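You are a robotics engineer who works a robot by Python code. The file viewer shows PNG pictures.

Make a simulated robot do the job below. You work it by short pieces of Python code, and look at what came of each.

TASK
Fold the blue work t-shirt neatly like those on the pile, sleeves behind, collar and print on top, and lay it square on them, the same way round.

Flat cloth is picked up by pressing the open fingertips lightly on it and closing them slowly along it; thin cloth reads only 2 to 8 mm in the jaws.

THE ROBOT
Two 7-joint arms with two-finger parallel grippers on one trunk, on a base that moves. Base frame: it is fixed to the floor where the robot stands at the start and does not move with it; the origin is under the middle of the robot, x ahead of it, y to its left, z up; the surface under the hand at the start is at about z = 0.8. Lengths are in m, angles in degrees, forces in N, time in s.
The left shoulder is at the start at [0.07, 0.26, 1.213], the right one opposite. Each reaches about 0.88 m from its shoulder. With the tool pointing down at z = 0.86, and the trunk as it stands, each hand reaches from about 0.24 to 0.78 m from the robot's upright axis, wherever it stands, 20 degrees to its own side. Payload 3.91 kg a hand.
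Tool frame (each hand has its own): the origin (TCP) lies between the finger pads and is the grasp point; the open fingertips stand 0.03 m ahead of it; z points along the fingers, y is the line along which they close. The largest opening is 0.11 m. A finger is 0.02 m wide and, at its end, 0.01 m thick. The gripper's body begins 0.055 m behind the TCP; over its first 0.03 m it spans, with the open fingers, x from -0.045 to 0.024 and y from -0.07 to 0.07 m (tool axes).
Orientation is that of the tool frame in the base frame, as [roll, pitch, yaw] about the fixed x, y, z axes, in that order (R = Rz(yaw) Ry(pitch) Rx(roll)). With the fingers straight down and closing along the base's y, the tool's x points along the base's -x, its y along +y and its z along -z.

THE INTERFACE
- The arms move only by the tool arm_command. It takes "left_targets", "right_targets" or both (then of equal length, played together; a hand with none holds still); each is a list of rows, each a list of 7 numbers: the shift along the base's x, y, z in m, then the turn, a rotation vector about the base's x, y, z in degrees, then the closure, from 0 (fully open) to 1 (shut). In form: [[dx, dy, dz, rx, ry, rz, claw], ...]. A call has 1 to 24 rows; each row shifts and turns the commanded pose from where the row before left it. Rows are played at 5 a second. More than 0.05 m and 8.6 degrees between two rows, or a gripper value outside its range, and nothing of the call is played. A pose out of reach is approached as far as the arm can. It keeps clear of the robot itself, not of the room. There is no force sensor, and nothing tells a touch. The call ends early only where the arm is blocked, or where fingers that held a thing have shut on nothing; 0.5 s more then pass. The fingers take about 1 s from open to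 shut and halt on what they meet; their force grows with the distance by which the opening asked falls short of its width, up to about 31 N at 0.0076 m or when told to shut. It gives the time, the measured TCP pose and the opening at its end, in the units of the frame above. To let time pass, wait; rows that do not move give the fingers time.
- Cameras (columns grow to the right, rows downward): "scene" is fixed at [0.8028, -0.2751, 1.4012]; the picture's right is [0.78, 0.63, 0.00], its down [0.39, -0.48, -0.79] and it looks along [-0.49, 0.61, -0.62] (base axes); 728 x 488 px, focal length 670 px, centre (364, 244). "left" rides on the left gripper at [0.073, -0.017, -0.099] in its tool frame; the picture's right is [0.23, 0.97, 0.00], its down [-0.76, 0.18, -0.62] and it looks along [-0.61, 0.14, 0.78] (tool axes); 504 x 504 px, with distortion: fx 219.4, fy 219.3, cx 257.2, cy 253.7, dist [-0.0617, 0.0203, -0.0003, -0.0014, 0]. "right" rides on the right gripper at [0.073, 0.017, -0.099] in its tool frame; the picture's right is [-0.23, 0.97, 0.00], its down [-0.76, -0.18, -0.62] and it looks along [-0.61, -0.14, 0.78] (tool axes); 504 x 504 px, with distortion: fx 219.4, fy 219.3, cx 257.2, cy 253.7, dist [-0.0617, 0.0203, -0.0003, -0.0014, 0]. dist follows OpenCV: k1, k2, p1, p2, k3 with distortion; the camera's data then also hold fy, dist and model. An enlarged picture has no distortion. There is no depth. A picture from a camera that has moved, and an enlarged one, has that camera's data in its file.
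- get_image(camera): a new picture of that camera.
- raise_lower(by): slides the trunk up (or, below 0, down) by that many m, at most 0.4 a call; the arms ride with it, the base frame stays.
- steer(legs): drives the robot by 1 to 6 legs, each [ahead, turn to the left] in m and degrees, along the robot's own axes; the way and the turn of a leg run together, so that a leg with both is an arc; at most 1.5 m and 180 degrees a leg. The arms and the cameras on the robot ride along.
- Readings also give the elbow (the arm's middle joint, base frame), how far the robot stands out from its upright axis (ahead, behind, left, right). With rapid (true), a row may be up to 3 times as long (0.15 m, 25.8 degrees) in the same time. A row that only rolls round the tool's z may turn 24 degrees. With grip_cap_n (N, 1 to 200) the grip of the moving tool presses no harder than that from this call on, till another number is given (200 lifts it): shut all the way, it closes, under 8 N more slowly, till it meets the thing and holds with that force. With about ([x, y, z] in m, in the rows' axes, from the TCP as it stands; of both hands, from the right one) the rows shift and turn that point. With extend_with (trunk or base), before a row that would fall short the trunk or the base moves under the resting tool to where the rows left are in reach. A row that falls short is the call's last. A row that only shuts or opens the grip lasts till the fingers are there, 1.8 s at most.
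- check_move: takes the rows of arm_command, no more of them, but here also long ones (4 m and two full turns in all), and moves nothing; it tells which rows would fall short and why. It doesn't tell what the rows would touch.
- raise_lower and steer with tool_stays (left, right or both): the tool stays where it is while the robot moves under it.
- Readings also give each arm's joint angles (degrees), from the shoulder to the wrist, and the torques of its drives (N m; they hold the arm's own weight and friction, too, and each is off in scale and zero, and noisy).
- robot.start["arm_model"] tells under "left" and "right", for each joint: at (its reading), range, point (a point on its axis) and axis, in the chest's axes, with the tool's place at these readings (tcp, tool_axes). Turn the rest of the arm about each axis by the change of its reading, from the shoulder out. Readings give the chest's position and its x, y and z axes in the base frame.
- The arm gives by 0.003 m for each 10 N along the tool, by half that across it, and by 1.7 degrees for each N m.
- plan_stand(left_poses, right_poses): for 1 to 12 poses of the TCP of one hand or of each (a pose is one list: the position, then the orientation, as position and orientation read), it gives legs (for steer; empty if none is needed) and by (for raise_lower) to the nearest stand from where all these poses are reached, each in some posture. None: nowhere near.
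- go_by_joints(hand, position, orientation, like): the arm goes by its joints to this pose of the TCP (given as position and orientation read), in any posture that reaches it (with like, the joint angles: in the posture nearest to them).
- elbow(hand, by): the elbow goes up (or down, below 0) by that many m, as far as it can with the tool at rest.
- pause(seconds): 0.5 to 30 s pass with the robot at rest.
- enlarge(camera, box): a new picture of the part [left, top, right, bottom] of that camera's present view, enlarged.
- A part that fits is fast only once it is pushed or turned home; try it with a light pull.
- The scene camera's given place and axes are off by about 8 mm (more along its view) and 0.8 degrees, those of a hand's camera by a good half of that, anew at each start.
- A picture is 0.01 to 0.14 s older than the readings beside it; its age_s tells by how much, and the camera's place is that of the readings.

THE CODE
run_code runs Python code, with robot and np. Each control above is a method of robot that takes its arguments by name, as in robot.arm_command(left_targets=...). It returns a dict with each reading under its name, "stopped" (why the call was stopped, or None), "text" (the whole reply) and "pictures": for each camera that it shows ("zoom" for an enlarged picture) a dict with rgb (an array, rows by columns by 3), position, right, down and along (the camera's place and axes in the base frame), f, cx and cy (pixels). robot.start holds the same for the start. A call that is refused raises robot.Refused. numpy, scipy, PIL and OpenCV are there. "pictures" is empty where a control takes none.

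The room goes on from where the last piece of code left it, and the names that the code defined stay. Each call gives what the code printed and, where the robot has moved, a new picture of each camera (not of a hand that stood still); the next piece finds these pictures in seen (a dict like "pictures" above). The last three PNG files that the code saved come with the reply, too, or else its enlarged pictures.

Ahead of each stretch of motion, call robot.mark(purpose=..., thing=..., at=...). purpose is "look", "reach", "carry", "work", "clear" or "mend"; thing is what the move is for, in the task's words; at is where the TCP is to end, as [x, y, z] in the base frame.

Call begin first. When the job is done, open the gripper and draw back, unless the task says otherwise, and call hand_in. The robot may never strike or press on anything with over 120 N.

Request:
begin()

```text
The code runs in /workdir/runs/start0.
time: 0.0
left_position: [0.5242, 0.355, 1.1096]
left_orientation: [-179.9, 0.1, -180.0]
left_opening: 0.11
left_joint angles: [131.6, 38.9, -128.7, 99.3, -75.1, 29.1, 143.3]
left_joint torques: [19.84, -8.49, 5.8, -5.0, 0.03, 0.16, 0.11]
left_elbow: [0.314, 0.479, 1.404]
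right_position: [0.4546, -0.0471, 1.0994]
right_orientation: [180.0, 0.0, 180.0]
right_opening: 0.11
right_joint angles: [141.1, -1.6, -133.4, 109.9, -32.8, 35.4, -160.4]
right_joint torques: [14.34, 7.32, 5.79, -5.57, 0.37, -0.15, -0.1]
right_elbow: [0.324, -0.227, 1.494]
trunk travel left (down, up): [-0.723, 0.217]
robot x, y, heading: [-0.0028, -0.0012, -0.1]
stands out: [0.58, 0.28, 0.56, 0.33]
chest position: [0.0002, 0.0002, 1.2131]
chest axes: [[1.0, 0.0, -0.0002], [0.0, 1.0, -0.0001], [0.0002, 0.0001, 1.0]]
at 0 s; pictures: scene, right, left
```

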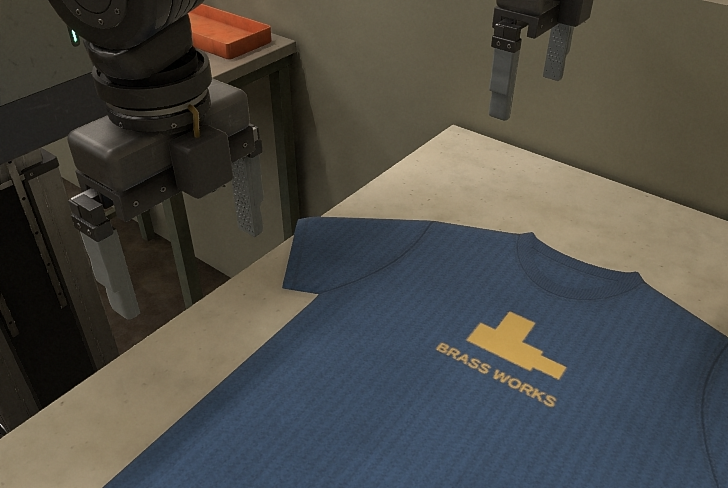

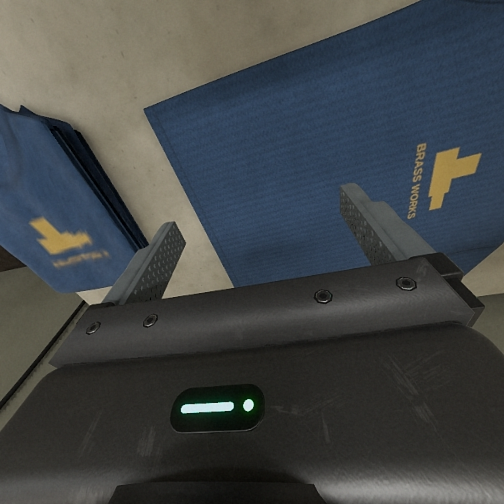

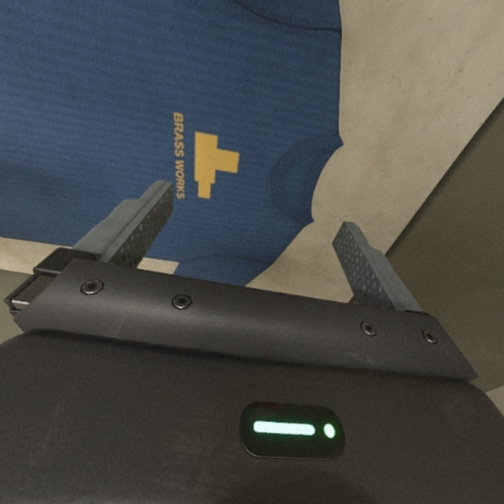

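```python
import numpy as np, cv2, json
from PIL import Image
s=robot.start
print(s.keys())
for k,v in s['pictures'].items():
    print(k,{a:(b if a!='rgb' else b.shape) for a,b in v.items()})
print(s['arm_model'])
print(s['text'])
```

```text
dict_keys(['stopped', 'text', 'time', 'left_position', 'left_orientation', 'left_opening', 'left_joint angles', 'left_joint torques', 'left_elbow', 'right_position', 'right_orientation', 'right_opening', 'right_joint angles', 'right_joint torques', 'right_elbow', 'trunk travel left (down, up)', 'robot x, y, heading', 'stands out', 'chest position', 'chest axes', 'pictures', 'arm_model'])
scene {'position': array([ 0.8028, -0.2751,  1.4012]), 'right': array([0.7779, 0.6283, 0.    ]), 'down': array([ 0.3881, -0.4805, -0.7864]), 'along': array([-0.4941,  0.6118, -0.6177]), 'f': 670.4, 'cx': 364.0, 'cy': 244.0, 'age_s': 0.037, 'rgb': (488, 728, 3)}
right {'position': array([ 0.3811, -0.0307,  1.1974]), 'right': array([ 2.275e-01,  9.738e-01, -6.000e-04]), 'down': array([ 0.7618, -0.1776,  0.623 ]), 'along': array([ 0.6066, -0.1422, -0.7822]), 'f': 219.4, 'cx': 257.2, 'cy': 253.7, 'fy': 219.3, 'dist': array([-0.0617,  0.0203, -0.0003, -0.0014,  0.    ]), 'model': 'radial', 'age_s': 0.021, 'rgb': (504, 504, 3)}
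left {'position': array([0.4504, 0.3376, 1.2087]), 'right': array([-0.2267,  0.974 , -0.0026]), 'down': array([0.7612, 0.1788, 0.6233]), 'along': array([ 0.6075,  0.1393, -0.782 ]), 'f': 219.4, 'cx': 257.2, 'cy': 253.7, 'fy': 219.3, 'dist': array([-0.0617,  0.0203, -0.0003, -0.0014,  0.    ]), 'model': 'radial', 'age_s': 0.027, 'rgb': (504, 504, 3)}
{'left': {'at': [131.61, 38.91, -128.69, 99.28, -75.09, 29.12, 143.33], 'range': [[-66.0, 170.0], [-23.0, 147.0], [-147.0, 147.0], [2.0, 144.0], [-84.0, 84.0], [-115.0, 115.0], [-172.0, 172.0]], 'point': [[0.0698, 0.1876, 0.0001], [0.0698, 0.26, 0.0001], [0.1358, 0.3313, 0.0588], [0.3141, 0.4788, 0.1913], [0.4931, 0.3324, 0.1546], [0.5235, 0.3549, 0.0869], [0.5235, 0.3548, 0.0319]], 'axis': [[0.0, -1.0, -0.0001], [-0.6641, -0.0001, 0.7476], [-0.5817, -0.6281, -0.5168], [0.2248, 0.4865, -0.8443], [-0.7002, -0.5219, -0.4872], [-0.597, 0.8023, -0.0015], [-0.0014, 0.0008, 1.0]], 'slides': [False, False, False, False, False, False, False], 'tcp': [0.5237, 0.3547, -0.1031], 'tool_axes': [[-1.0, 0.0002, -0.0014], [0.0002, 1.0, -0.0008], [0.0014, -0.0008, -1.0]]}, 'right': {'at': [141.11, -1.56, -133.42, 109.88, -32.75, 35.4, -160.43], 'range': [[-66.0, 170.0], [-23.0, 147.0], [-147.0, 147.0], [2.0, 144.0], [-84.0, 84.0], [-115.0, 115.0], [-172.0, 172.0]], 'point': [[0.0698, -0.188, 0.0001], [0.0698, -0.2603, 0.0001], [0.141, -0.2572, 0.0884], [0.3234, -0.2275, 0.2807], [0.4118, -0.0627, 0.1398], [0.4541, -0.0476, 0.0766], [0.4541, -0.0475, 0.0216]], 'axis': [[0.0, -1.0, -0.0001], [0.7785, 0.0001, -0.6277], [0.6274, 0.0272, 0.7782], [-0.5772, 0.687, 0.4415], [0.7677, 0.2724, 0.5799], [-0.335, 0.9422, 0.0009], [0.0005, 0.0011, -1.0]], 'slides': [False, False, False, False, False, False, False], 'tcp': [0.4542, -0.0474, -0.1134], 'tool_axes':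 [[-1.0, 0.0, -0.0005], [-0.0001, 1.0, 0.0011], [0.0005, 0.0011, -1.0]]}}
time: 0.0
left_position: [0.5242, 0.355, 1.1096]
left_orientation: [-179.9, 0.1, -180.0]
left_opening: 0.11
left_joint angles: [131.6, 38.9, -128.7, 99.3, -75.1, 29.1, 143.3]
left_joint torques: [19.84, -8.49, 5.8, -5.0, 0.03, 0.16, 0.11]
left_elbow: [0.314, 0.479, 1.404]
right_position: [0.4546, -0.0471, 1.0994]
right_orientation: [180.0, 0.0, 180.0]
right_opening: 0.11
right_joint angles: [141.1, -1.6, -133.4, 109.9, -32.8, 35.4, -160.4]
right_joint torques: [14.34, 7.32, 5.79, -5.57, 0.37, -0.15, -0.1]
right_elbow: [0.324, -0.227, 1.494]
trunk travel left (down, up): [-0.723, 0.217]
robot x, y, heading: [-0.0028, -0.0012, -0.1]
stands out: [0.58, 0.28, 0.56, 0.33]
chest position: [0.0002, 0.0002, 1.2131]
chest axes: [[1.0, 0.0, -0.0002], [0.0, 1.0, -0.0001], [0.0002, 0.0001, 1.0]]
at 0 s; pictures: none, as the robot has not moved
```

```python
def proj(P,pic):
    P=np.asarray(P,float); d=P-pic['position']
    x=d@pic['right']; y=d@pic['down']; z=d@pic['along']
    z=np.where(z<1e-4,np.nan,z)
    x=x/z;y=y/z
    if 'dist' in pic and pic['dist'] is not None:
        k1,k2,p1,p2,k3=pic['dist']; r2=x*x+y*y
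        bad=r2>4
        f=1+k1*r2+k2*r2*r2+k3*r2**3
        x,y=x*f+2*p1*x*y+p2*(r2+2*x*x), y*f+p1*(r2+2*y*y)+2*p2*x*y
        x=np.where(bad,np.nan,x)
    return np.stack([pic['f']*x+pic['cx'],pic.get('fy',pic['f'])*y+pic['cy']],-1)
def ray(pic,u,v):
    x=(u-pic['cx'])/pic['f']; y=(v-pic['cy'])/pic.get('fy',pic['f'])
    if 'dist' in pic and pic['dist'] is not None:
        K=np.array([[pic['f'],0,pic['cx']],[0,pic.get('fy',pic['f']),pic['cy']],[0,0,1]])
        p=cv2.undistortPointsIter(np.array([[[u,v]]],float),K,np.array(pic['dist'],float),None,None,(cv2.TERM_CRITERIA_COUNT|cv2.TERM_CRITERIA_EPS,100,1e-9))[0,0]
        x,y=p
    d=pic['along']+x*pic['right']+y*pic['down']
    return d/np.linalg.norm(d)
def hit(pic,u,v,z=0.8):
    d=ray(pic,u,v); t=(z-pic['position'][2])/d[2]
    return pic['position']+t*d
def tri(*obs):
    A=np.zeros((3,3));b=np.zeros(3)
    for pic,u,v in obs:
        d=ray(pic,u,v);M=np.eye(3)-np.outer(d,d);A+=M;b+=M@pic['position']
    P=np.linalg.solve(A,b)
    return P,[float(np.linalg.norm(np.cross(P-pic['position'],ray(pic,u,v)))) for pic,u,v in obs]
def top(pic,z=0.8,xr=(0.1,1.2),yr=(-0.9,0.9),res=0.0015,grid=0.1):
    xs=np.arange(xr[1],xr[0],-res); ys=np.arange(yr[1],yr[0],-res)
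    X,Y=np.meshgrid(xs,ys,indexing='ij')
    uv=proj(np.stack([X,Y,np.full_like(X,z)],-1),pic)
    uv=np.nan_to_num(uv,nan=-100).astype(np.float32)
    im=cv2.remap(np.ascontiguousarray(pic['rgb']),uv[...,0],uv[...,1],cv2.INTER_CUBIC)
    if grid:
        ov=im.copy()
        for x in np.arange(np.ceil(xr[0]/grid)*grid,xr[1],grid):
            r=int(round((xr[1]-x)/res)); cv2.line(ov,(0,r),(im.shape[1],r),(255,255,255),1)
        for y in np.arange(np.ceil(yr[0]/grid)*grid,yr[1],grid):
            c=int(round((yr[1]-y)/res)); cv2.line(ov,(c,0),(c,im.shape[0]),(255,255,255),1)
        im=cv2.addWeighted(im,0.75,ov,0.25,0)
        for x in np.arange(np.ceil(xr[0]/grid)*grid,xr[1],grid):
            r=int(round((xr[1]-x)/res)); cv2.putText(im,'%.2f'%x,(2,r-2),0,0.4,(255,60,60),1)
        for y in np.arange(np.ceil(yr[0]/grid)*grid,yr[1],grid):
            c=int(round((yr[1]-y)/res)); cv2.putText(im,'%.2f'%y,(c+2,12),0,0.4,(255,60,60),1)
    return im
def save(im,n): Image.fromarray(im).save(n)
P0=s['pictures']
for k in P0: save(top(P0[k]),'top_%s.png'%k)
```

```text
at 0 s; pictures: top_scene.png, top_right.png, top_left.png
```

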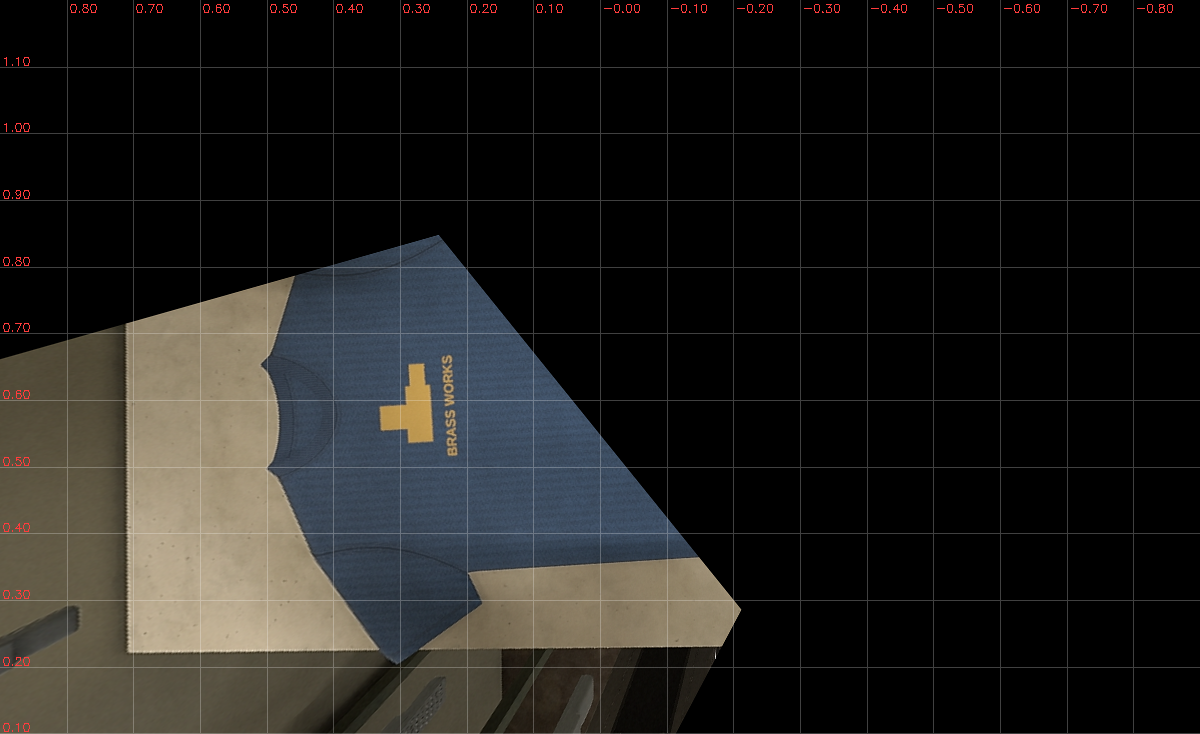

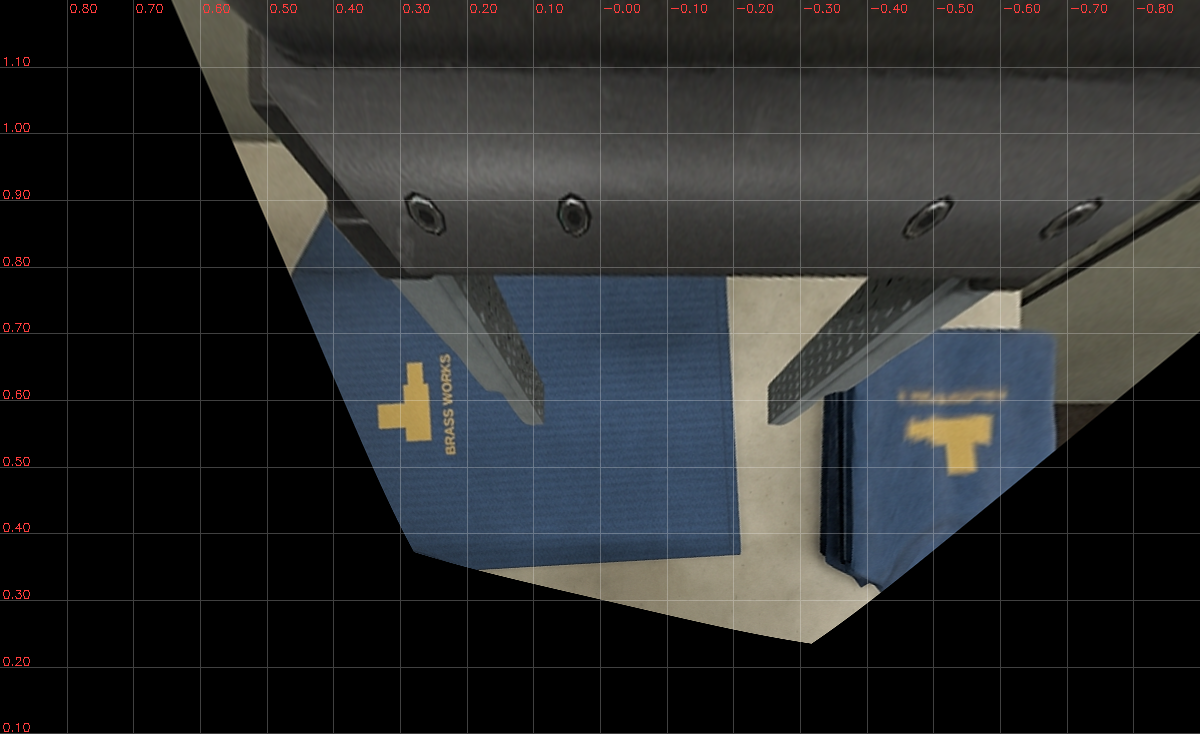

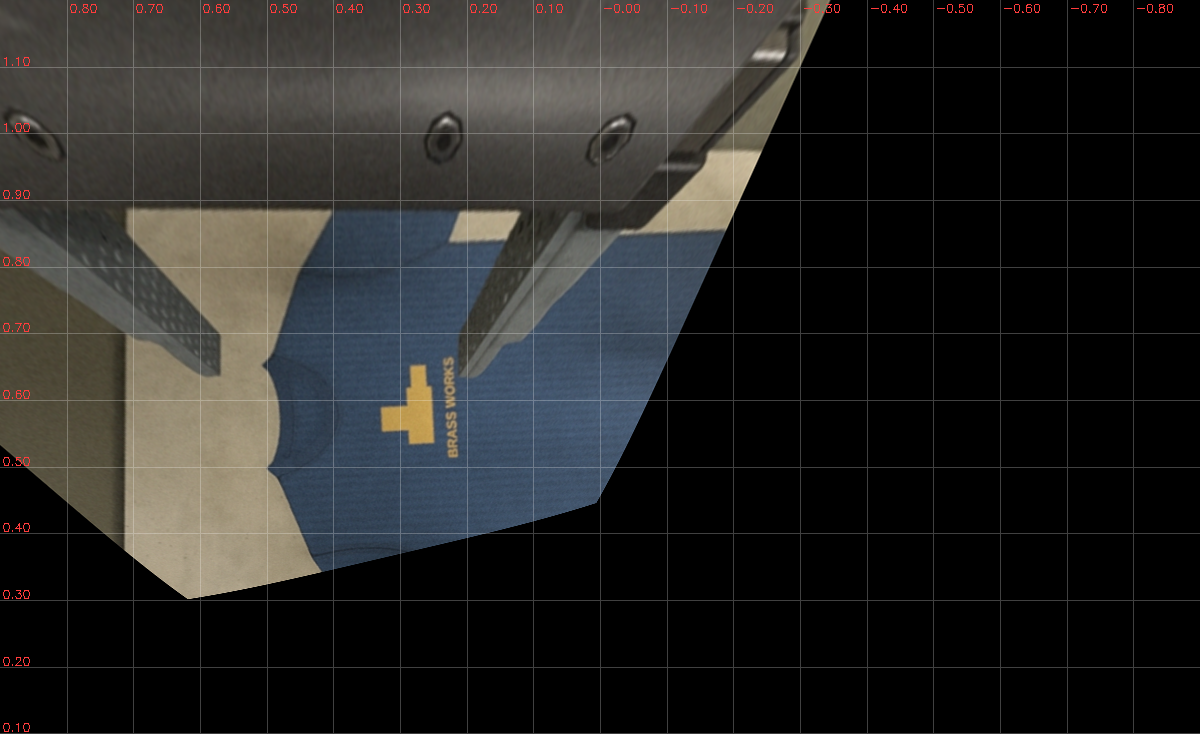

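```python
z1=robot.enlarge(camera='right',box=[0,90,220,310])['pictures']['zoom']
z2=robot.enlarge(camera='right',box=[0,90,110,200])['pictures']['zoom']
z3=robot.enlarge(camera='scene',box=[270,180,480,320])['pictures']['zoom']
print({a:(b if a!='rgb' else b.shape) for a,b in z1.items()})
```

```text
{'position': array([ 0.3811, -0.0307,  1.1974]), 'right': array([ 2.275e-01,  9.738e-01, -6.000e-04]), 'down': array([ 0.7618, -0.1776,  0.623 ]), 'along': array([ 0.6066, -0.1422, -0.7822]), 'f': 478.5, 'cx': 585.3, 'cy': 373.7, 'age_s': 0.021, 'rgb': (504, 504, 3)}
at 0 s; pictures: 002_zoom.png, 003_zoom.png, 004_zoom.png
```

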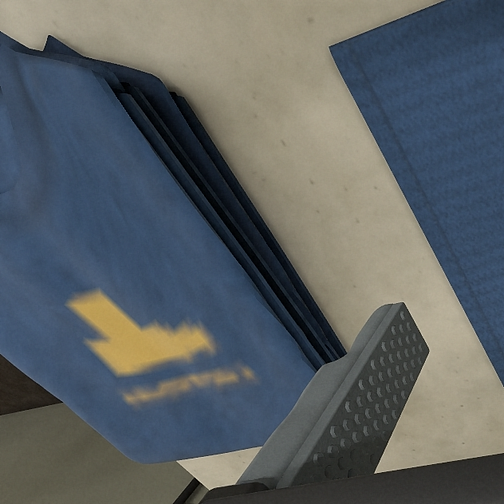

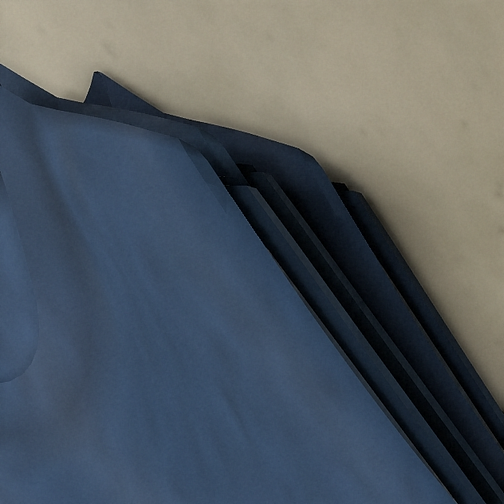

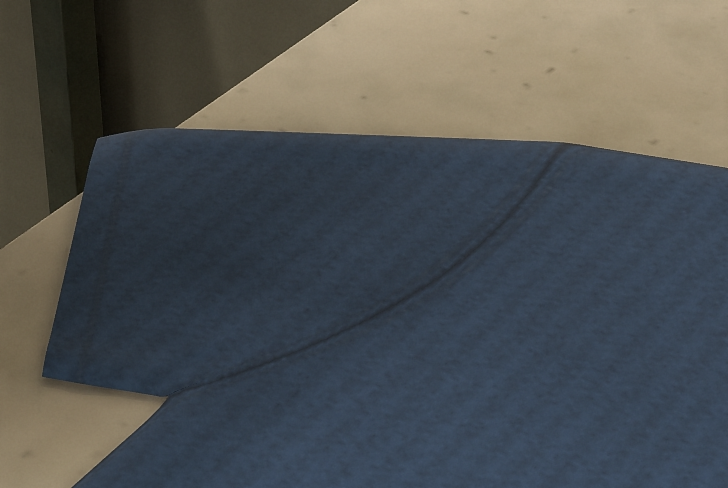

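```python
import time
za=robot.enlarge(camera='scene',box=[500,210,680,330])['pictures']['zoom']
zb=robot.enlarge(camera='left',box=[160,100,360,300])['pictures']['zoom']
zc=robot.enlarge(camera='scene',box=[0,120,300,420])['pictures']['zoom']
def logo_corners(pic,box=None):
    im=pic['rgb'].astype(float)
    m=((im[...,0]-im[...,2])>45)&(im[...,0]>120)&((im[...,0]-im[...,2])/(im[...,0]+1)>0.42)
    n,l,st,c=cv2.connectedComponentsWithStats(m.astype(np.uint8))
    out=[(st[i],c[i]) for i in range(1,n) if st[i,4]>300]
    return out
for k in P0: print(k,logo_corners(P0[k]))
```

```text
scene [(array([ 188,    4,   83,   49, 2244], dtype=int32), array([220.00757576,  27.29411765])), (array([ 469,  313,   96,   65, 2434], dtype=int32), array([513.9778143 , 344.29663106]))]
right [(array([ 430,  149,   49,   59, 1281], dtype=int32), array([448.66822795, 172.66822795])), (array([ 33, 220,  54,  32, 717], dtype=int32), array([ 57.0251046 , 237.46582985]))]
left [(array([ 195,  133,   43,   64, 1505], dtype=int32), array([210.73289037, 161.49036545]))]
at 0 s; pictures: 005_zoom.png, 006_zoom.png, 007_zoom.png
```

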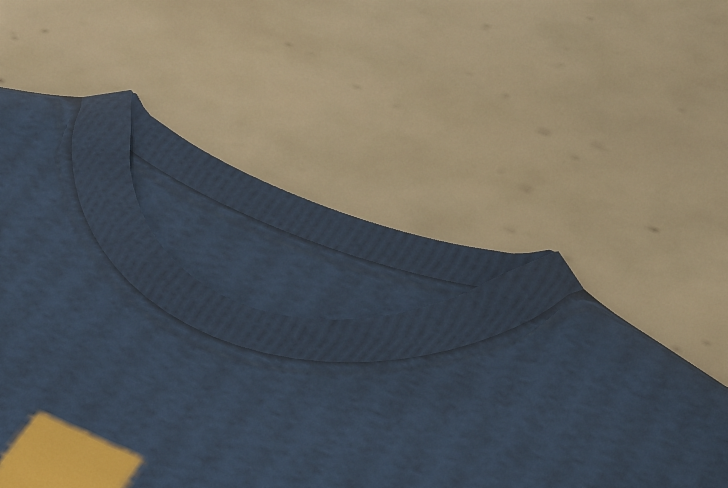

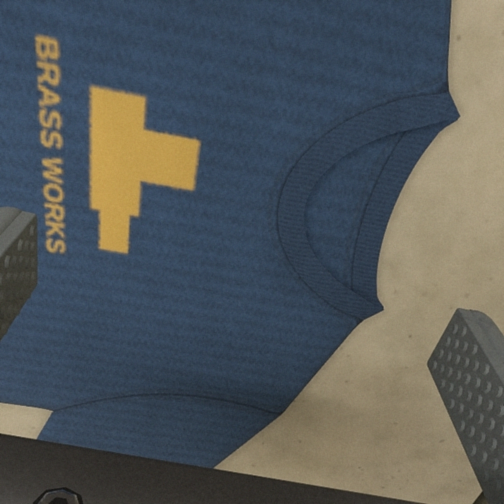

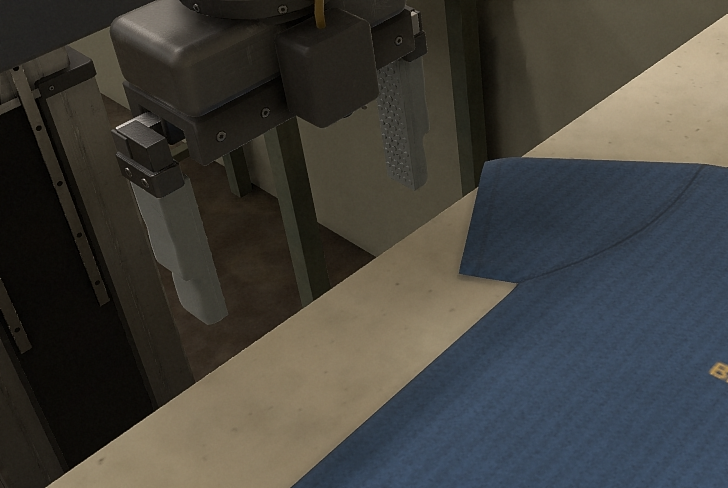

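```python
def logo_c(pic,z,xr,yr,res=0.0005):
    im=top(pic,z,xr,yr,res,grid=0).astype(float)
    d=im[...,0]-im[...,2]
    thr=(np.percentile(d,3)+np.percentile(d,97))/2
    m=(d>thr).astype(np.uint8)
    n,l,st,c=cv2.connectedComponentsWithStats(m)
    i=1+np.argmax(st[1:,4])
    return np.array([xr[1]-c[i][1]*res,yr[1]-c[i][0]*res,z]),st[i,4]*res*res,st[i,2:4]*res
obs=[]
for k in P0:
    c,a,wh=logo_c(P0[k],0.8,(0.5,0.69),(0.243,0.35)); print(k,c,a,wh)
    obs.append((P0[k],*proj(c,P0[k])))
print(tri(*obs)); print(tri(obs[0],obs[1]),tri(obs[0],obs[2]),tri(obs[1],obs[2]))
for z in (0.8,0.83,0.84,0.85):
    print(z,logo_c(z1,z,(0.44,0.545+(0.85-z)*0.7),(-0.6,-0.38)))
for nm,(u,v) in dict(tipn=(132,91),tipf=(556,251)).items(): print(nm,hit(za,u,v,0.802))
for nm,(u,v) in dict(tipn=(459,116),tipf=(384,309),shf=(283,412),pitf=(52,410)).items(): print(nm,hit(zb,u,v,0.802))
print(tri((za,132,91),(zb,459,116)),tri((za,556,251),(zb,384,309)))
for nm,(u,v) in dict(sh=(566,143),tip=(97,139),low=(43,376),pit=(168,397),e1=(357,0),e2=(0,250)).items(): print(nm,hit(z3,u,v,0.802))
print('hem',hit(z1,329,46,0.802),hit(z1,504,385,0.802))
save(top(z1,0.84,(0.28,0.72),(-0.68,-0.24),0.0005,0.05),'pile.png')
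```

```text
scene [0.58667138 0.28271828 0.8       ] 0.00542425 [0.0805 0.1185]
right [0.58857048 0.28557821 0.8       ] 0.0054020000000000006 [0.0805 0.118 ]
left [0.58463659 0.28095436 0.8       ] 0.00540675 [0.0795 0.118 ]
(array([0.58604521, 0.28186669, 0.80205317]), [0.0013916014136413659, 0.0018573575750950155, 0.0021112156927823975])
(array([0.58715725, 0.28272728, 0.80171165]), [0.0011893064501691715, 0.0011893064501691554]) (array([0.58574906, 0.28163342, 0.80014166]), [0.0013149312066110396, 0.0013149312066110638]) (array([0.58434455, 0.28134535, 0.80521971]), [0.0013862950522231432, 0.0013862950522228795])
0.8 (array([ 0.54364976, -0.53231712,  0.8       ]), np.float64(0.006427), array([0.1265, 0.089 ]))
0.83 (array([ 0.53046754, -0.49359534,  0.83      ]), np.float64(0.005325750000000001), array([0.117 , 0.0775]))
0.84 (array([ 0.52544339, -0.48071851,  0.84      ]), np.float64(0.0048642500000000005), array([0.114, 0.073]))
0.85 (array([ 0.52024709, -0.46801902,  0.85      ]), np.float64(0.00439675), array([0.1105, 0.069 ]))
tipn [0.49987432 0.49723831 0.802     ]
tipf [0.65469934 0.50652996 0.802     ]
tipn [0.49734392 0.50030471 0.802     ]
tipf [0.65207437 0.50871244 0.802     ]
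shf [0.78658642 0.45538236 0.802     ]
pitf [0.83728687 0.22809919 0.802     ]
(array([0.49789721, 0.50189563, 0.79827611]), [0.00015139015149503716, 0.00015139015149486307]) (array([0.65381733, 0.51019002, 0.79895121]), [0.00025342522356021526, 0.00025342522356020837])
sh [0.36942662 0.42833443 0.802     ]
tip [0.20810375 0.30184573 0.802     ]
low [0.29859791 0.17579605 0.802     ]
pit [0.34405927 0.19714635 0.802     ]
e1 [0.22704027 0.4613445  0.802     ]
e2 [0.23042328 0.22025991 0.802     ]
hem [ 0.36900318 -0.2080826   0.802     ] [ 0.68300734 -0.19138181  0.802     ]
at 0 s; pictures: pile.png
```

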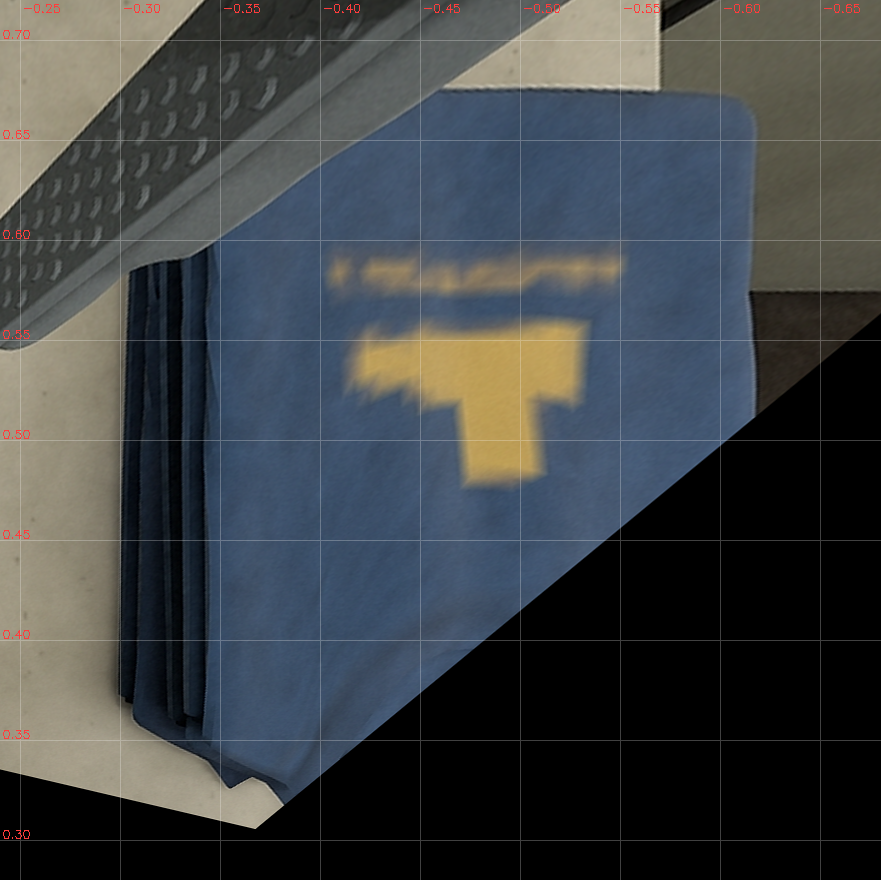

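```python
a=robot.enlarge(camera='scene',box=[255,208,380,300])['pictures']['zoom']
b=robot.enlarge(camera='right',box=[125,85,209,169])['pictures']['zoom']
def enh(im,g=0.6):
    x=im.astype(float)/255; return (np.clip(x*1.5,0,1)**g*255).astype(np.uint8)
save(enh(a['rgb']),'a.png'); save(enh(b['rgb']),'b.png'); save(enh(z2['rgb']),'c.png')
```

```text
at 0 s; pictures: a.png, b.png, c.png
```

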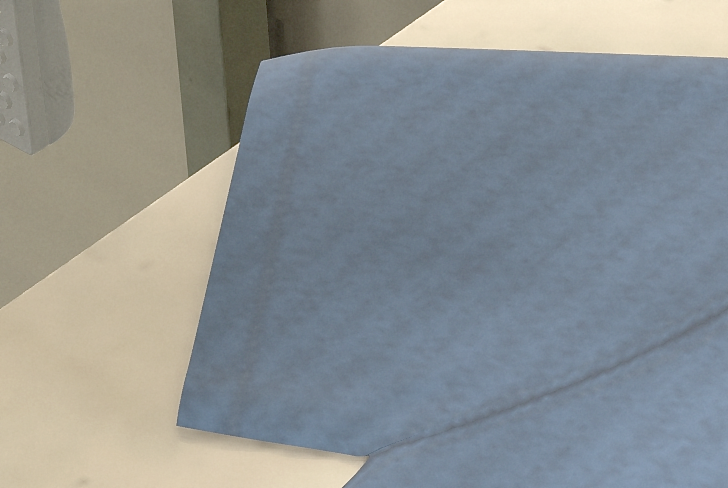

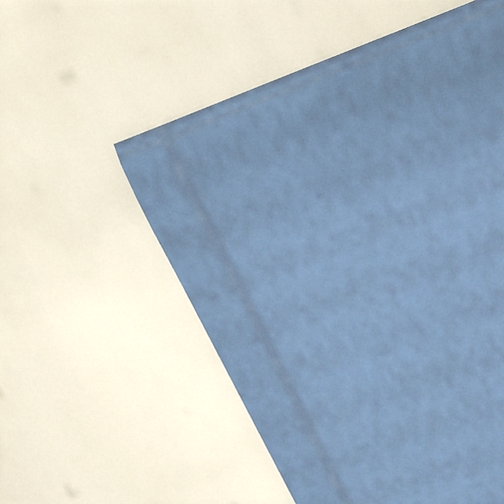

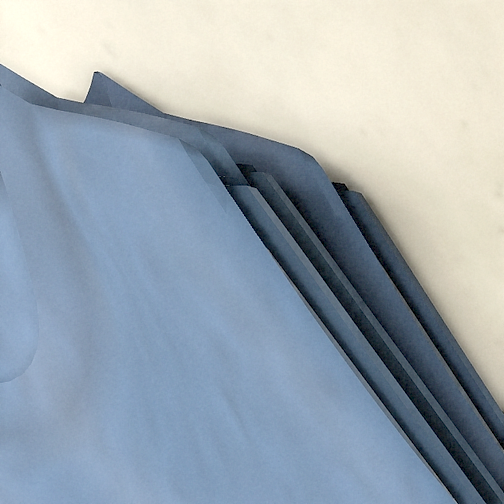

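```python
from scipy.spatial.transform import Rotation as Ro, Slerp
from scipy.optimize import least_squares
AM=s['arm_model']
def fk(h,q):
    m=AM[h]; R=np.eye(3); t=np.zeros(3); pts=[]
    for i in range(7):
        a=np.array(m['axis'][i]); a=a/np.linalg.norm(a); p=np.array(m['point'][i])
        pts.append(R@p+t)
        Ri=Ro.from_rotvec(a*np.radians(q[i]-m['at'][i])).as_matrix()
        t=t+R@(p-Ri@p); R=R@Ri
    return R@np.array(m['tcp'])+t, R@np.array(m['tool_axes']).T, pts
for h in ('left','right'):
    for e in (2,15,25,40,60,100,144):
        q=list(AM[h]['at']); q[3]=e; p,R,pts=fk(h,q); print(h,e,round(np.linalg.norm(pts[5]-pts[1]),3),end='; ')
    print()
RD=Ro.from_euler('xyz',[180,0,180],degrees=True)
def ori(yaw=0,lean=0,lean_dir=0):
    # yaw: turn from the start attitude; lean: fingers tip toward heading lean_dir
    d=np.radians(lean_dir); ax=np.array([np.sin(d),-np.cos(d),0])
    return Ro.from_rotvec(ax*np.radians(lean))*Ro.from_euler('z',yaw,degrees=True)*RD
print(ori(0,30,0).as_matrix()[:,2])
O=np.array([0.576,0.505]); th=np.radians(3.1); eu=np.array([np.cos(th),np.sin(th)]); ev=np.array([np.sin(th),-np.cos(th)])
def S(u,v,z=0.83): return np.r_[O+u*eu+v*ev,z]
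pl,pr=S(0.138,0.068),S(0.138,0.672); print(pl,pr)
def pose(p,R): return [float(x) for x in p]+[float(x) for x in R.as_euler('xyz',degrees=True)]
print(robot.plan_stand(left_poses=[pose(pl,ori(-87))],right_poses=[pose(pr,ori(-87))])['text'])
def row(p0,R0,p1,R1,c): return [float(x) for x in np.r_[np.array(p1)-p0,(R1*R0.inv()).as_rotvec(degrees=True),c]]
def cur(h,r): return np.array(r[h+'_position']),Ro.from_euler('xyz',r[h+'_orientation'],degrees=True)
for back in (0,0.05,0.08):
  for yr in (-87,93):
    r=robot.check_move(left_targets=[row(*cur('left',s),pl-[back,0,0],ori(-87),0.5)],right_targets=[row(*cur('right',s),pr-[back,0,0],ori(yr),0.5)])
    print(back,yr,r['text'])
```

```text
left 2 0.636; left 15 0.638; left 25 0.634; left 40 0.62; left 60 0.585; left 100 0.469; left 144 0.291; 
right 2 0.678; right 15 0.679; right 25 0.675; right 40 0.658; right 60 0.619; right 100 0.488; right 144 0.282; 
[ 5.00000000e-01  1.22464680e-16 -8.66025404e-01]
[0.71747542 0.44456238 0.83      ] [ 0.75013902 -0.15855377  0.83      ]
legs: [[0.15, 0.0]]
by: -0.1
0 -87 left hand would fall short: row 1 (row 1: joint 3 at its end (1 is at the shoulder); short by 0.054 m and 13.0 degrees; the last pose is in reach with the trunk moved by -0.05 m; with extend_with the robot looks for a place from which the rows are in reach)
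right hand would fall short: row 1 (row 1: joint 3 at its end (1 is at the shoulder); short by 0.073 m and 15.0 degrees; the last pose is in reach with the trunk moved by -0.15 m; with extend_with the robot looks for a place from which the rows are in reach)
0 93 left hand would fall short: row 1 (row 1: joint 3 at its end (1 is at the shoulder); short by 0.054 m and 13.0 degrees; the last pose is in reach with the trunk moved by -0.05 m; with extend_with the robot looks for a place from which the rows are in reach)
right hand would fall short: row 1 (row 1: joint 3, 7 at its end (1 is at the shoulder); short by 0.365 m and 82.0 degrees; the last pose is in reach with the trunk moved by -0.15 m; with extend_with the robot looks for a place from which the rows are in reach)
0.05 -87 right hand would fall short: row 1 (row 1: joint 3 at its end (1 is at the shoulder); short by 0.009 m and 2.0 degrees; another posture of the arm reaches the last pose; with extend_with the robot looks for a place from which the rows are in reach)
0.05 93 right hand would fall short: row 1 (row 1: joint 3, 7 at its end (1 is at the shoulder); short by 0.333 m and 81.0 degrees; another posture of the arm reaches the last pose; with extend_with the robot looks for a place from which the rows are in reach)
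0.08 -87 every row is in reach
0.08 93 right hand would fall short: row 1 (row 1: joint 3, 7 at its end (1 is at the shoulder); short by 0.315 m and 81.0 degrees; another posture of the arm reaches the last pose; with extend_with the robot looks for a place from which the rows are in reach)
at 0 s; pictures: scene
```

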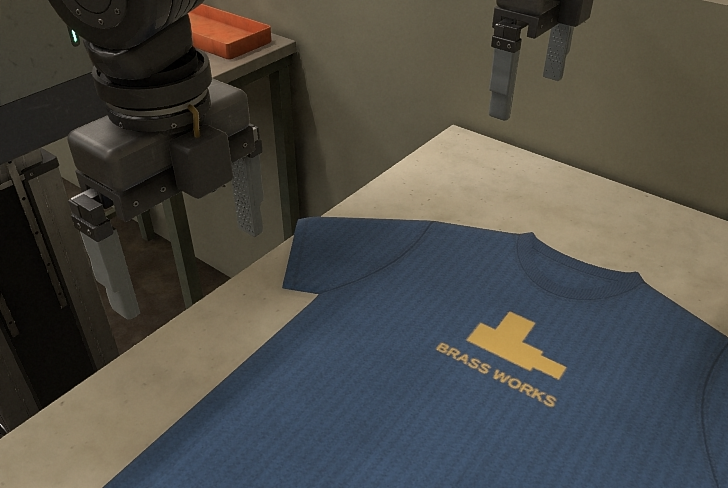

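```python
def chk(wl,wr,r,off=np.zeros(3),**k):
    kw={}
    for h,w in (('left',wl),('right',wr)):
        if w is None: continue
        p,R=cur(h,r); rows=[]
        for (p1,R1) in w:
            p1=np.array(p1)-off; rows.append(row(p,R,p1,R1,0.5)); p,R=p1,R1
        kw[h+'_targets']=rows
    return robot.check_move(**kw,**k)['text']
for back in (0.08,0.10):
  off=np.array([back,0,0])
  def W(p0):
    y=p0[1]; dx=p0[0]-0.734
    return [(p0+[0,0,0.1],ori(-87)),(p0,ori(-87)),([0.75+dx,y,1.1],ori(-87,25)),([0.83+dx,y,1.39],ori(-87,55)),([0.6+dx,y,1.13],ori(-87,45)),([0.42+dx,y,0.94],ori(-87,35)),([0.31+dx,y,0.835],ori(-87,30))]
  print(back,chk(W(pl),W(pr),s,off))
```

```text
0.08 left hand would fall short: row 6, 7 (row 6: joint 3, 4 at its end (1 is at the shoulder); short by 0.129 m and 4.0 degrees; another posture of the arm reaches the last pose; with extend_with the robot looks for a place from which the rows are in reach)
right hand would fall short: row 6, 7 (row 6: joint 3, 4 at its end (1 is at the shoulder); short by 0.147 m and 5.0 degrees; the last pose is in reach with the trunk moved by 0.05 m; with extend_with the robot looks for a place from which the rows are in reach)
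0.1 left hand would fall short: row 6, 7 (row 6: joint 3, 4 at its end (1 is at the shoulder); short by 0.165 m and 6.0 degrees; another posture of the arm reaches the last pose; with extend_with the robot looks for a place from which the rows are in reach)
right hand would fall short: row 6, 7 (row 6: joint 3, 4 at its end (1 is at the shoulder); short by 0.182 m and 7.0 degrees; the last pose is in reach with the trunk moved by 0.05 m; with extend_with the robot looks for a place from which the rows are in reach)
at 0 s; pictures: scene
```

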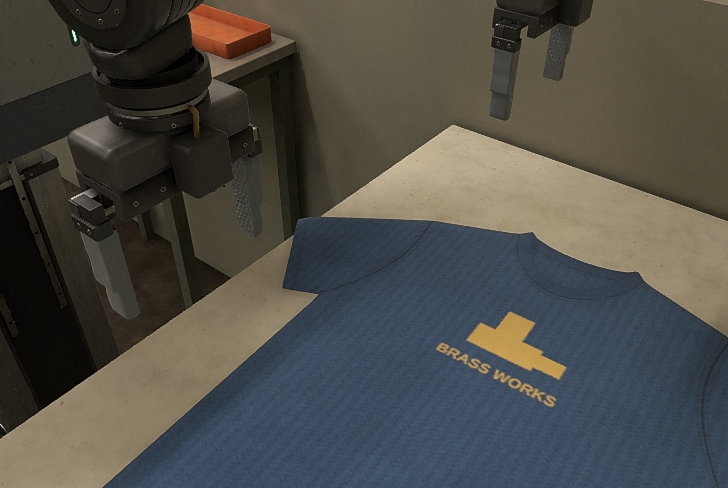

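```python
import re
def short(t): return re.sub(r'\(1 is at the shoulder\)|; with extend_with[^)]*','',t).replace('\n',' | ')
for back in (0.0,0.08):
 for dz in (0,0.1,0.2):
  for ln in (10,30):
    off=np.array([back,0,dz])
    def W(p0):
        y=p0[1]; dx=p0[0]-0.734
        return [([0.7+dx,y,1.1+dz],ori(-87,25)),([0.82+dx,y,1.39],ori(-87,50)),([0.6+dx,y,1.13],ori(-87,(50+ln)/2)),([0.42+dx,y,0.94],ori(-87,ln)),([0.31+dx,y,0.835],ori(-87,ln))]
    print(back,dz,ln,short(chk(W(pl),W(pr),s,off)))
```

```text
0.0 0 10 left hand would fall short: row 2 (row 2: joint 3 at its end ; short by 0.031 m and 2.0 degrees; another posture of the arm reaches the last pose) | right hand would fall short: row 2 (row 2: joint 3 at its end ; short by 0.065 m and 6.0 degrees; another posture of the arm reaches the last pose)
0.0 0 30 left hand would fall short: row 2 (row 2: joint 3 at its end ; short by 0.031 m and 2.0 degrees; another posture of the arm reaches the last pose) | right hand would fall short: row 2, 5 (row 2: joint 3 at its end ; short by 0.065 m and 6.0 degrees; another posture of the arm reaches the last pose)
0.0 0.1 10 every row is in reach
0.0 0.1 30 right hand would fall short: row 5 (row 5: joint 3, 5 at its end ; short by 0.037 m and 0.0 degrees; another posture of the arm reaches the last pose)
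0.0 0.2 10 every row is in reach
0.0 0.2 30 every row is in reach
0.08 0 10 left hand would fall short: row 5 (row 5: joint 3, 4 at its end ; short by 0.114 m and 0.0 degrees; another posture of the arm reaches the last pose) | right hand would fall short: row 5 (row 5: joint 3, 4 at its end ; short by 0.142 m and 0.0 degrees; the last pose is in reach with the trunk moved by 0.05 m)
0.08 0 30 left hand would fall short: row 4, 5 (row 4: joint 3, 4 at its end ; short by 0.105 m and 4.0 degrees; another posture of the arm reaches the last pose) | right hand would fall short: row 4, 5 (row 4: joint 3, 4 at its end ; short by 0.121 m and 4.0 degrees; the last pose is in reach with the trunk moved by 0.05 m)
0.08 0.1 10 every row is in reach
0.08 0.1 30 right hand would fall short: row 4, 5 (row 4: joint 3, 4, 5 at its end ; short by 0.008 m and 0.0 degrees; another posture of the arm reaches the last pose)
0.08 0.2 10 every row is in reach
0.08 0.2 30 right hand would fall short: row 5 (row 5: joint 3, 5 at its end ; short by 0.124 m and 0.0 degrees; another posture of the arm reaches the last pose)
at 0 s; pictures: scene
```

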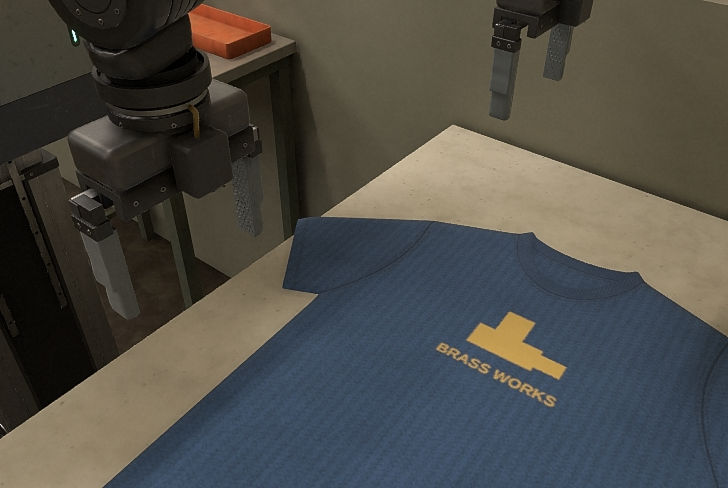

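```python
robot.mark(purpose='reach',thing='blue work t-shirt, far fold line at shoulder and hem',at=[float(x) for x in pl])
r=robot.steer(legs=[[0.08,0]])
print(r['text'])
```

```text
time: 1.8
left_position: [0.6032, 0.3551, 1.1105]
left_orientation: [-179.9, 0.1, -180.0]
left_opening: 0.11
left_joint angles: [131.6, 38.9, -128.7, 99.2, -75.1, 29.2, 143.3]
left_joint torques: [19.41, -8.63, 6.45, -4.62, 0.03, 0.11, 0.2]
left_elbow: [0.395, 0.479, 1.404]
right_position: [0.5337, -0.0469, 1.1004]
right_orientation: [180.0, 0.1, 180.0]
right_opening: 0.11
right_joint angles: [141.1, -1.6, -133.4, 109.8, -32.7, 35.5, -160.5]
right_joint torques: [13.85, 7.4, 5.85, -5.49, 0.34, -0.31, -0.05]
right_elbow: [0.404, -0.227, 1.494]
trunk travel left (down, up): [-0.723, 0.217]
robot x, y, heading: [0.0833, 0.0039, 0.1]
stands out: [0.58, 0.28, 0.56, 0.33]
chest position: [0.0788, 0.0004, 1.2131]
chest axes: [[1.0, -0.0001, 0.0017], [0.0001, 1.0, -0.0003], [-0.0017, 0.0003, 1.0]]
at 2 s; pictures: scene, right, left
```

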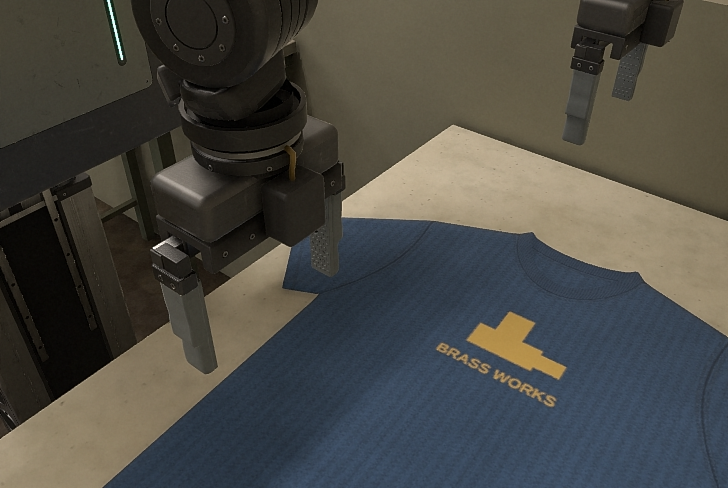

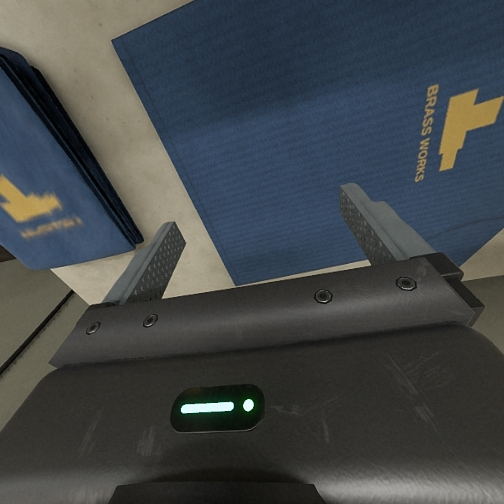

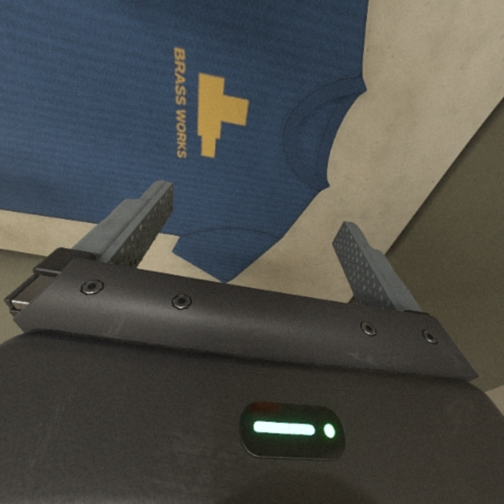

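```python
P1=dict(seen)
z4=robot.enlarge(camera='right',box=[0,40,260,300])['pictures']['zoom']
def ncc(a,b):
    a=a-a.mean();b=b-b.mean();return (a*b).sum()/np.sqrt((a*a).sum()*(b*b).sum())
for z in np.arange(0.815,0.85,0.005):
    A=top(z1,z,(0.5,0.62),(-0.52,-0.40),0.001,0).astype(float);B=top(z4,z,(0.5,0.62),(-0.52,-0.40),0.001,0).astype(float)
    ok=(B.sum(-1)>0)&(A.sum(-1)>0)
    print(round(z,3),round(ncc((A[...,0]-A[...,2])[ok],(B[...,0]-B[...,2])[ok]),4))
for k in ('left','right'):
    obs=[]
    for PP in (P0,P1):
        c,a,wh=logo_c(PP[k],0.8,(0.5,0.69),(0.243,0.35)); obs.append((PP[k],*proj(c,PP[k])))
    print(k,tri(*obs))
save(top(z4,0.83,(0.28,0.72),(-0.68,-0.24),0.0005,0.05),'pile.png')
save(top(P1['left'],0.801,(0.3,1.05),(-0.3,0.75),0.001,0.05),'tl.png')
```

```text
0.815 0.8384
0.82 0.879
0.825 0.9133
0.83 0.9411
0.835 0.9626
0.84 0.9805
0.845 0.9928
0.85 0.9952
left (array([0.58315497, 0.28171705, 0.80446333]), [0.00014612696353015684, 0.00014612696353015259])
right (array([0.58391723, 0.27864999, 0.80908571]), [0.0002214225288552159, 0.00022142252885517779])
at 2 s; pictures: pile.png, tl.png
```

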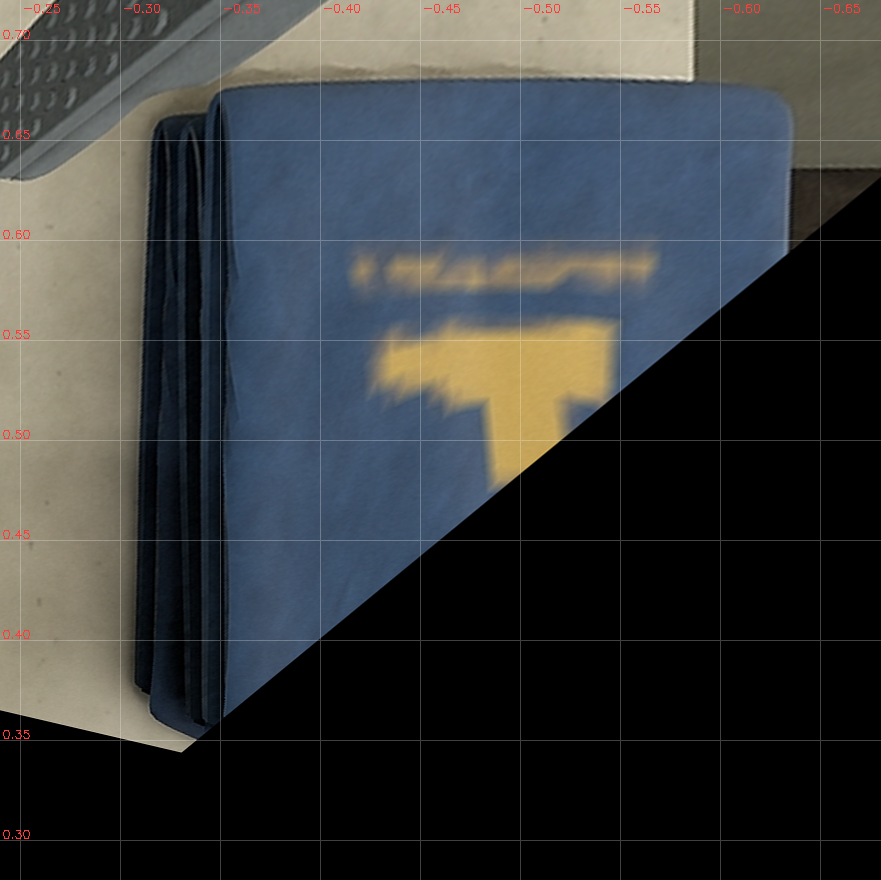

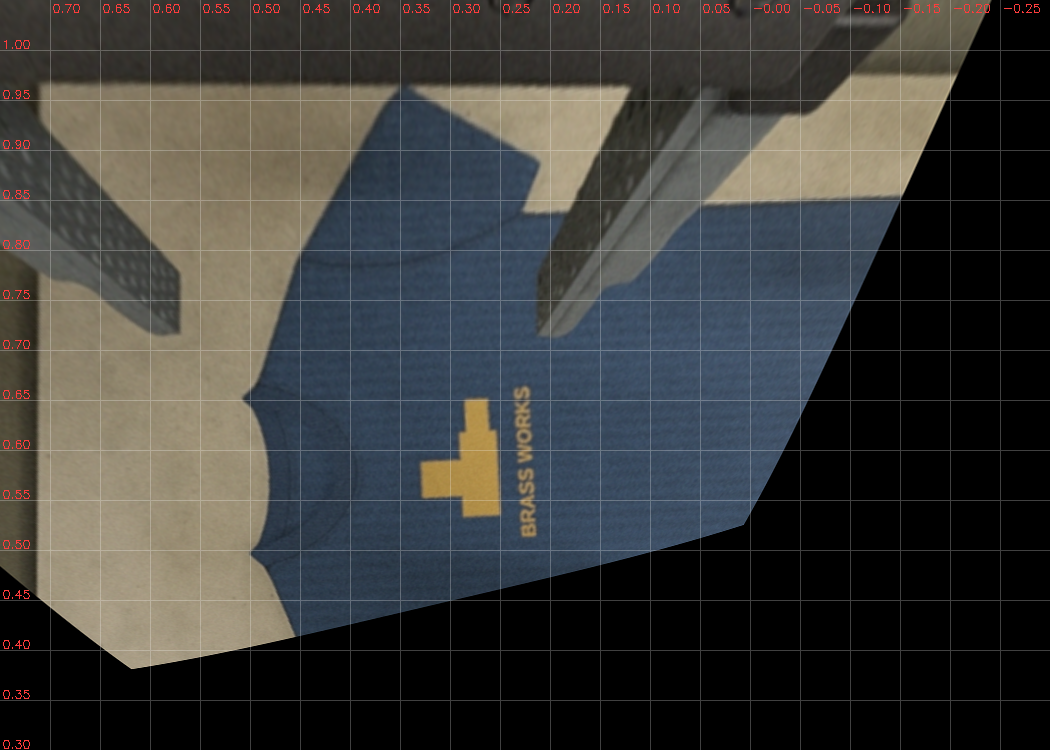

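```python
from scipy.interpolate import PchipInterpolator
CMD={h:list(cur(h,r))+[0.0] for h in ('left','right')}
LAST=r
def cl(w): return float(np.clip(1-w/0.11,0,1))
def mkrows(h,pts):
    p,R,c=CMD[h]; rows=[]
    for (p1,R1,c1) in pts:
        rows.append(row(p,R,p1,R1,c1)); p,R=np.array(p1,float),R1
    return rows
def spline(h,wps,ns,ease=True):
    # wps: list of (p,R,c); ns: rows per leg
    allw=[tuple(CMD[h])]+list(wps); T=np.r_[0,np.cumsum(ns)]
    P=np.array([w[0] for w in allw],float); C=np.array([w[2] for w in allw],float)
    t=np.arange(1,T[-1]+1,dtype=float)
    if ease:
        N=T[-1]; v=np.ones(N); 
        if N>=4: v[0]=0.55; v[-1]=0.45
        t=np.cumsum(v)/v.sum()*N; t[-1]=N
    pp=PchipInterpolator(T,P)(t); cc=np.interp(t,T,C)
    RR=Slerp(T,Ro.concatenate([w[1] for w in allw]))(t)
    return [(pp[i],RR[i],float(cc[i])) for i in range(len(t))]
def show(r,keys=('position','orientation','opening','joint angles','joint torques')):
    print('t',r.get('time'),'stopped',r.get('stopped'),'chest',r.get('chest position'),r.get('robot x, y, heading'))
    for h in ('left','right'):
        print(' ',h,*[r.get(h+'_'+k) for k in keys],'err',np.round(np.array(r[h+'_position'])-CMD[h][0],4))
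def play(L=None,Rr=None,check=False,**kw):
    global LAST
    n=len(L if L is not None else Rr)
    for i in range(0,n,24):
        a={}
        if L is not None: a['left_targets']=mkrows('left',L[i:i+24])
        if Rr is not None: a['right_targets']=mkrows('right',Rr[i:i+24])
        if check:
            return robot.check_move(**a)['text']
        r=robot.arm_command(**a,**kw); LAST=r
        if L is not None: CMD['left']=list(L[i:i+24][-1])
        if Rr is not None: CMD['right']=list(Rr[i:i+24][-1])
        if r['stopped'] or 'short' in r['text']:
            print(r['text']); break
    return r
def resync(r=None):
    r=r or LAST
    for h in CMD: CMD[h][0],CMD[h][1]=cur(h,r)
pl,pr=S(0.142,0.070),S(0.142,0.672)
Y=ori(-86.9)
L=spline('left',[(pl+[0,0,0.05],Y,cl(0.055))],[13]); Rr=spline('right',[(pr+[0,0,0.05],Y,cl(0.055))],[13])
t=play(L,Rr,check=True); print(t)
if 'every row' in t:
    r=play(L,Rr); show(r)
```

```text
every row is in reach
t 5.4 stopped None chest [0.0805, -0.0, 1.2141] [0.083, 0.0039, 0.1]
  left [0.7233, 0.4424, 0.88] [179.9, -0.3, 93.2] 0.0539 [93.7, 30.4, -126.2, 48.7, -64.9, 24.1, 26.0] [26.63, -2.3, 4.1, -4.21, 0.01, 0.05, 0.07] err [ 0.0017 -0.0004  0.    ]
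  right [0.7557, -0.1586, 0.879] [179.9, 0.1, 93.3] 0.0568 [93.1, -0.2, -131.1, 42.9, -61.5, 31.1, -133.2] [22.68, 2.56, 6.01, -4.32, 0.37, -0.26, -0.1] err [ 0.0016 -0.0003 -0.001 ]
at 5 s; pictures: scene, right, left
```

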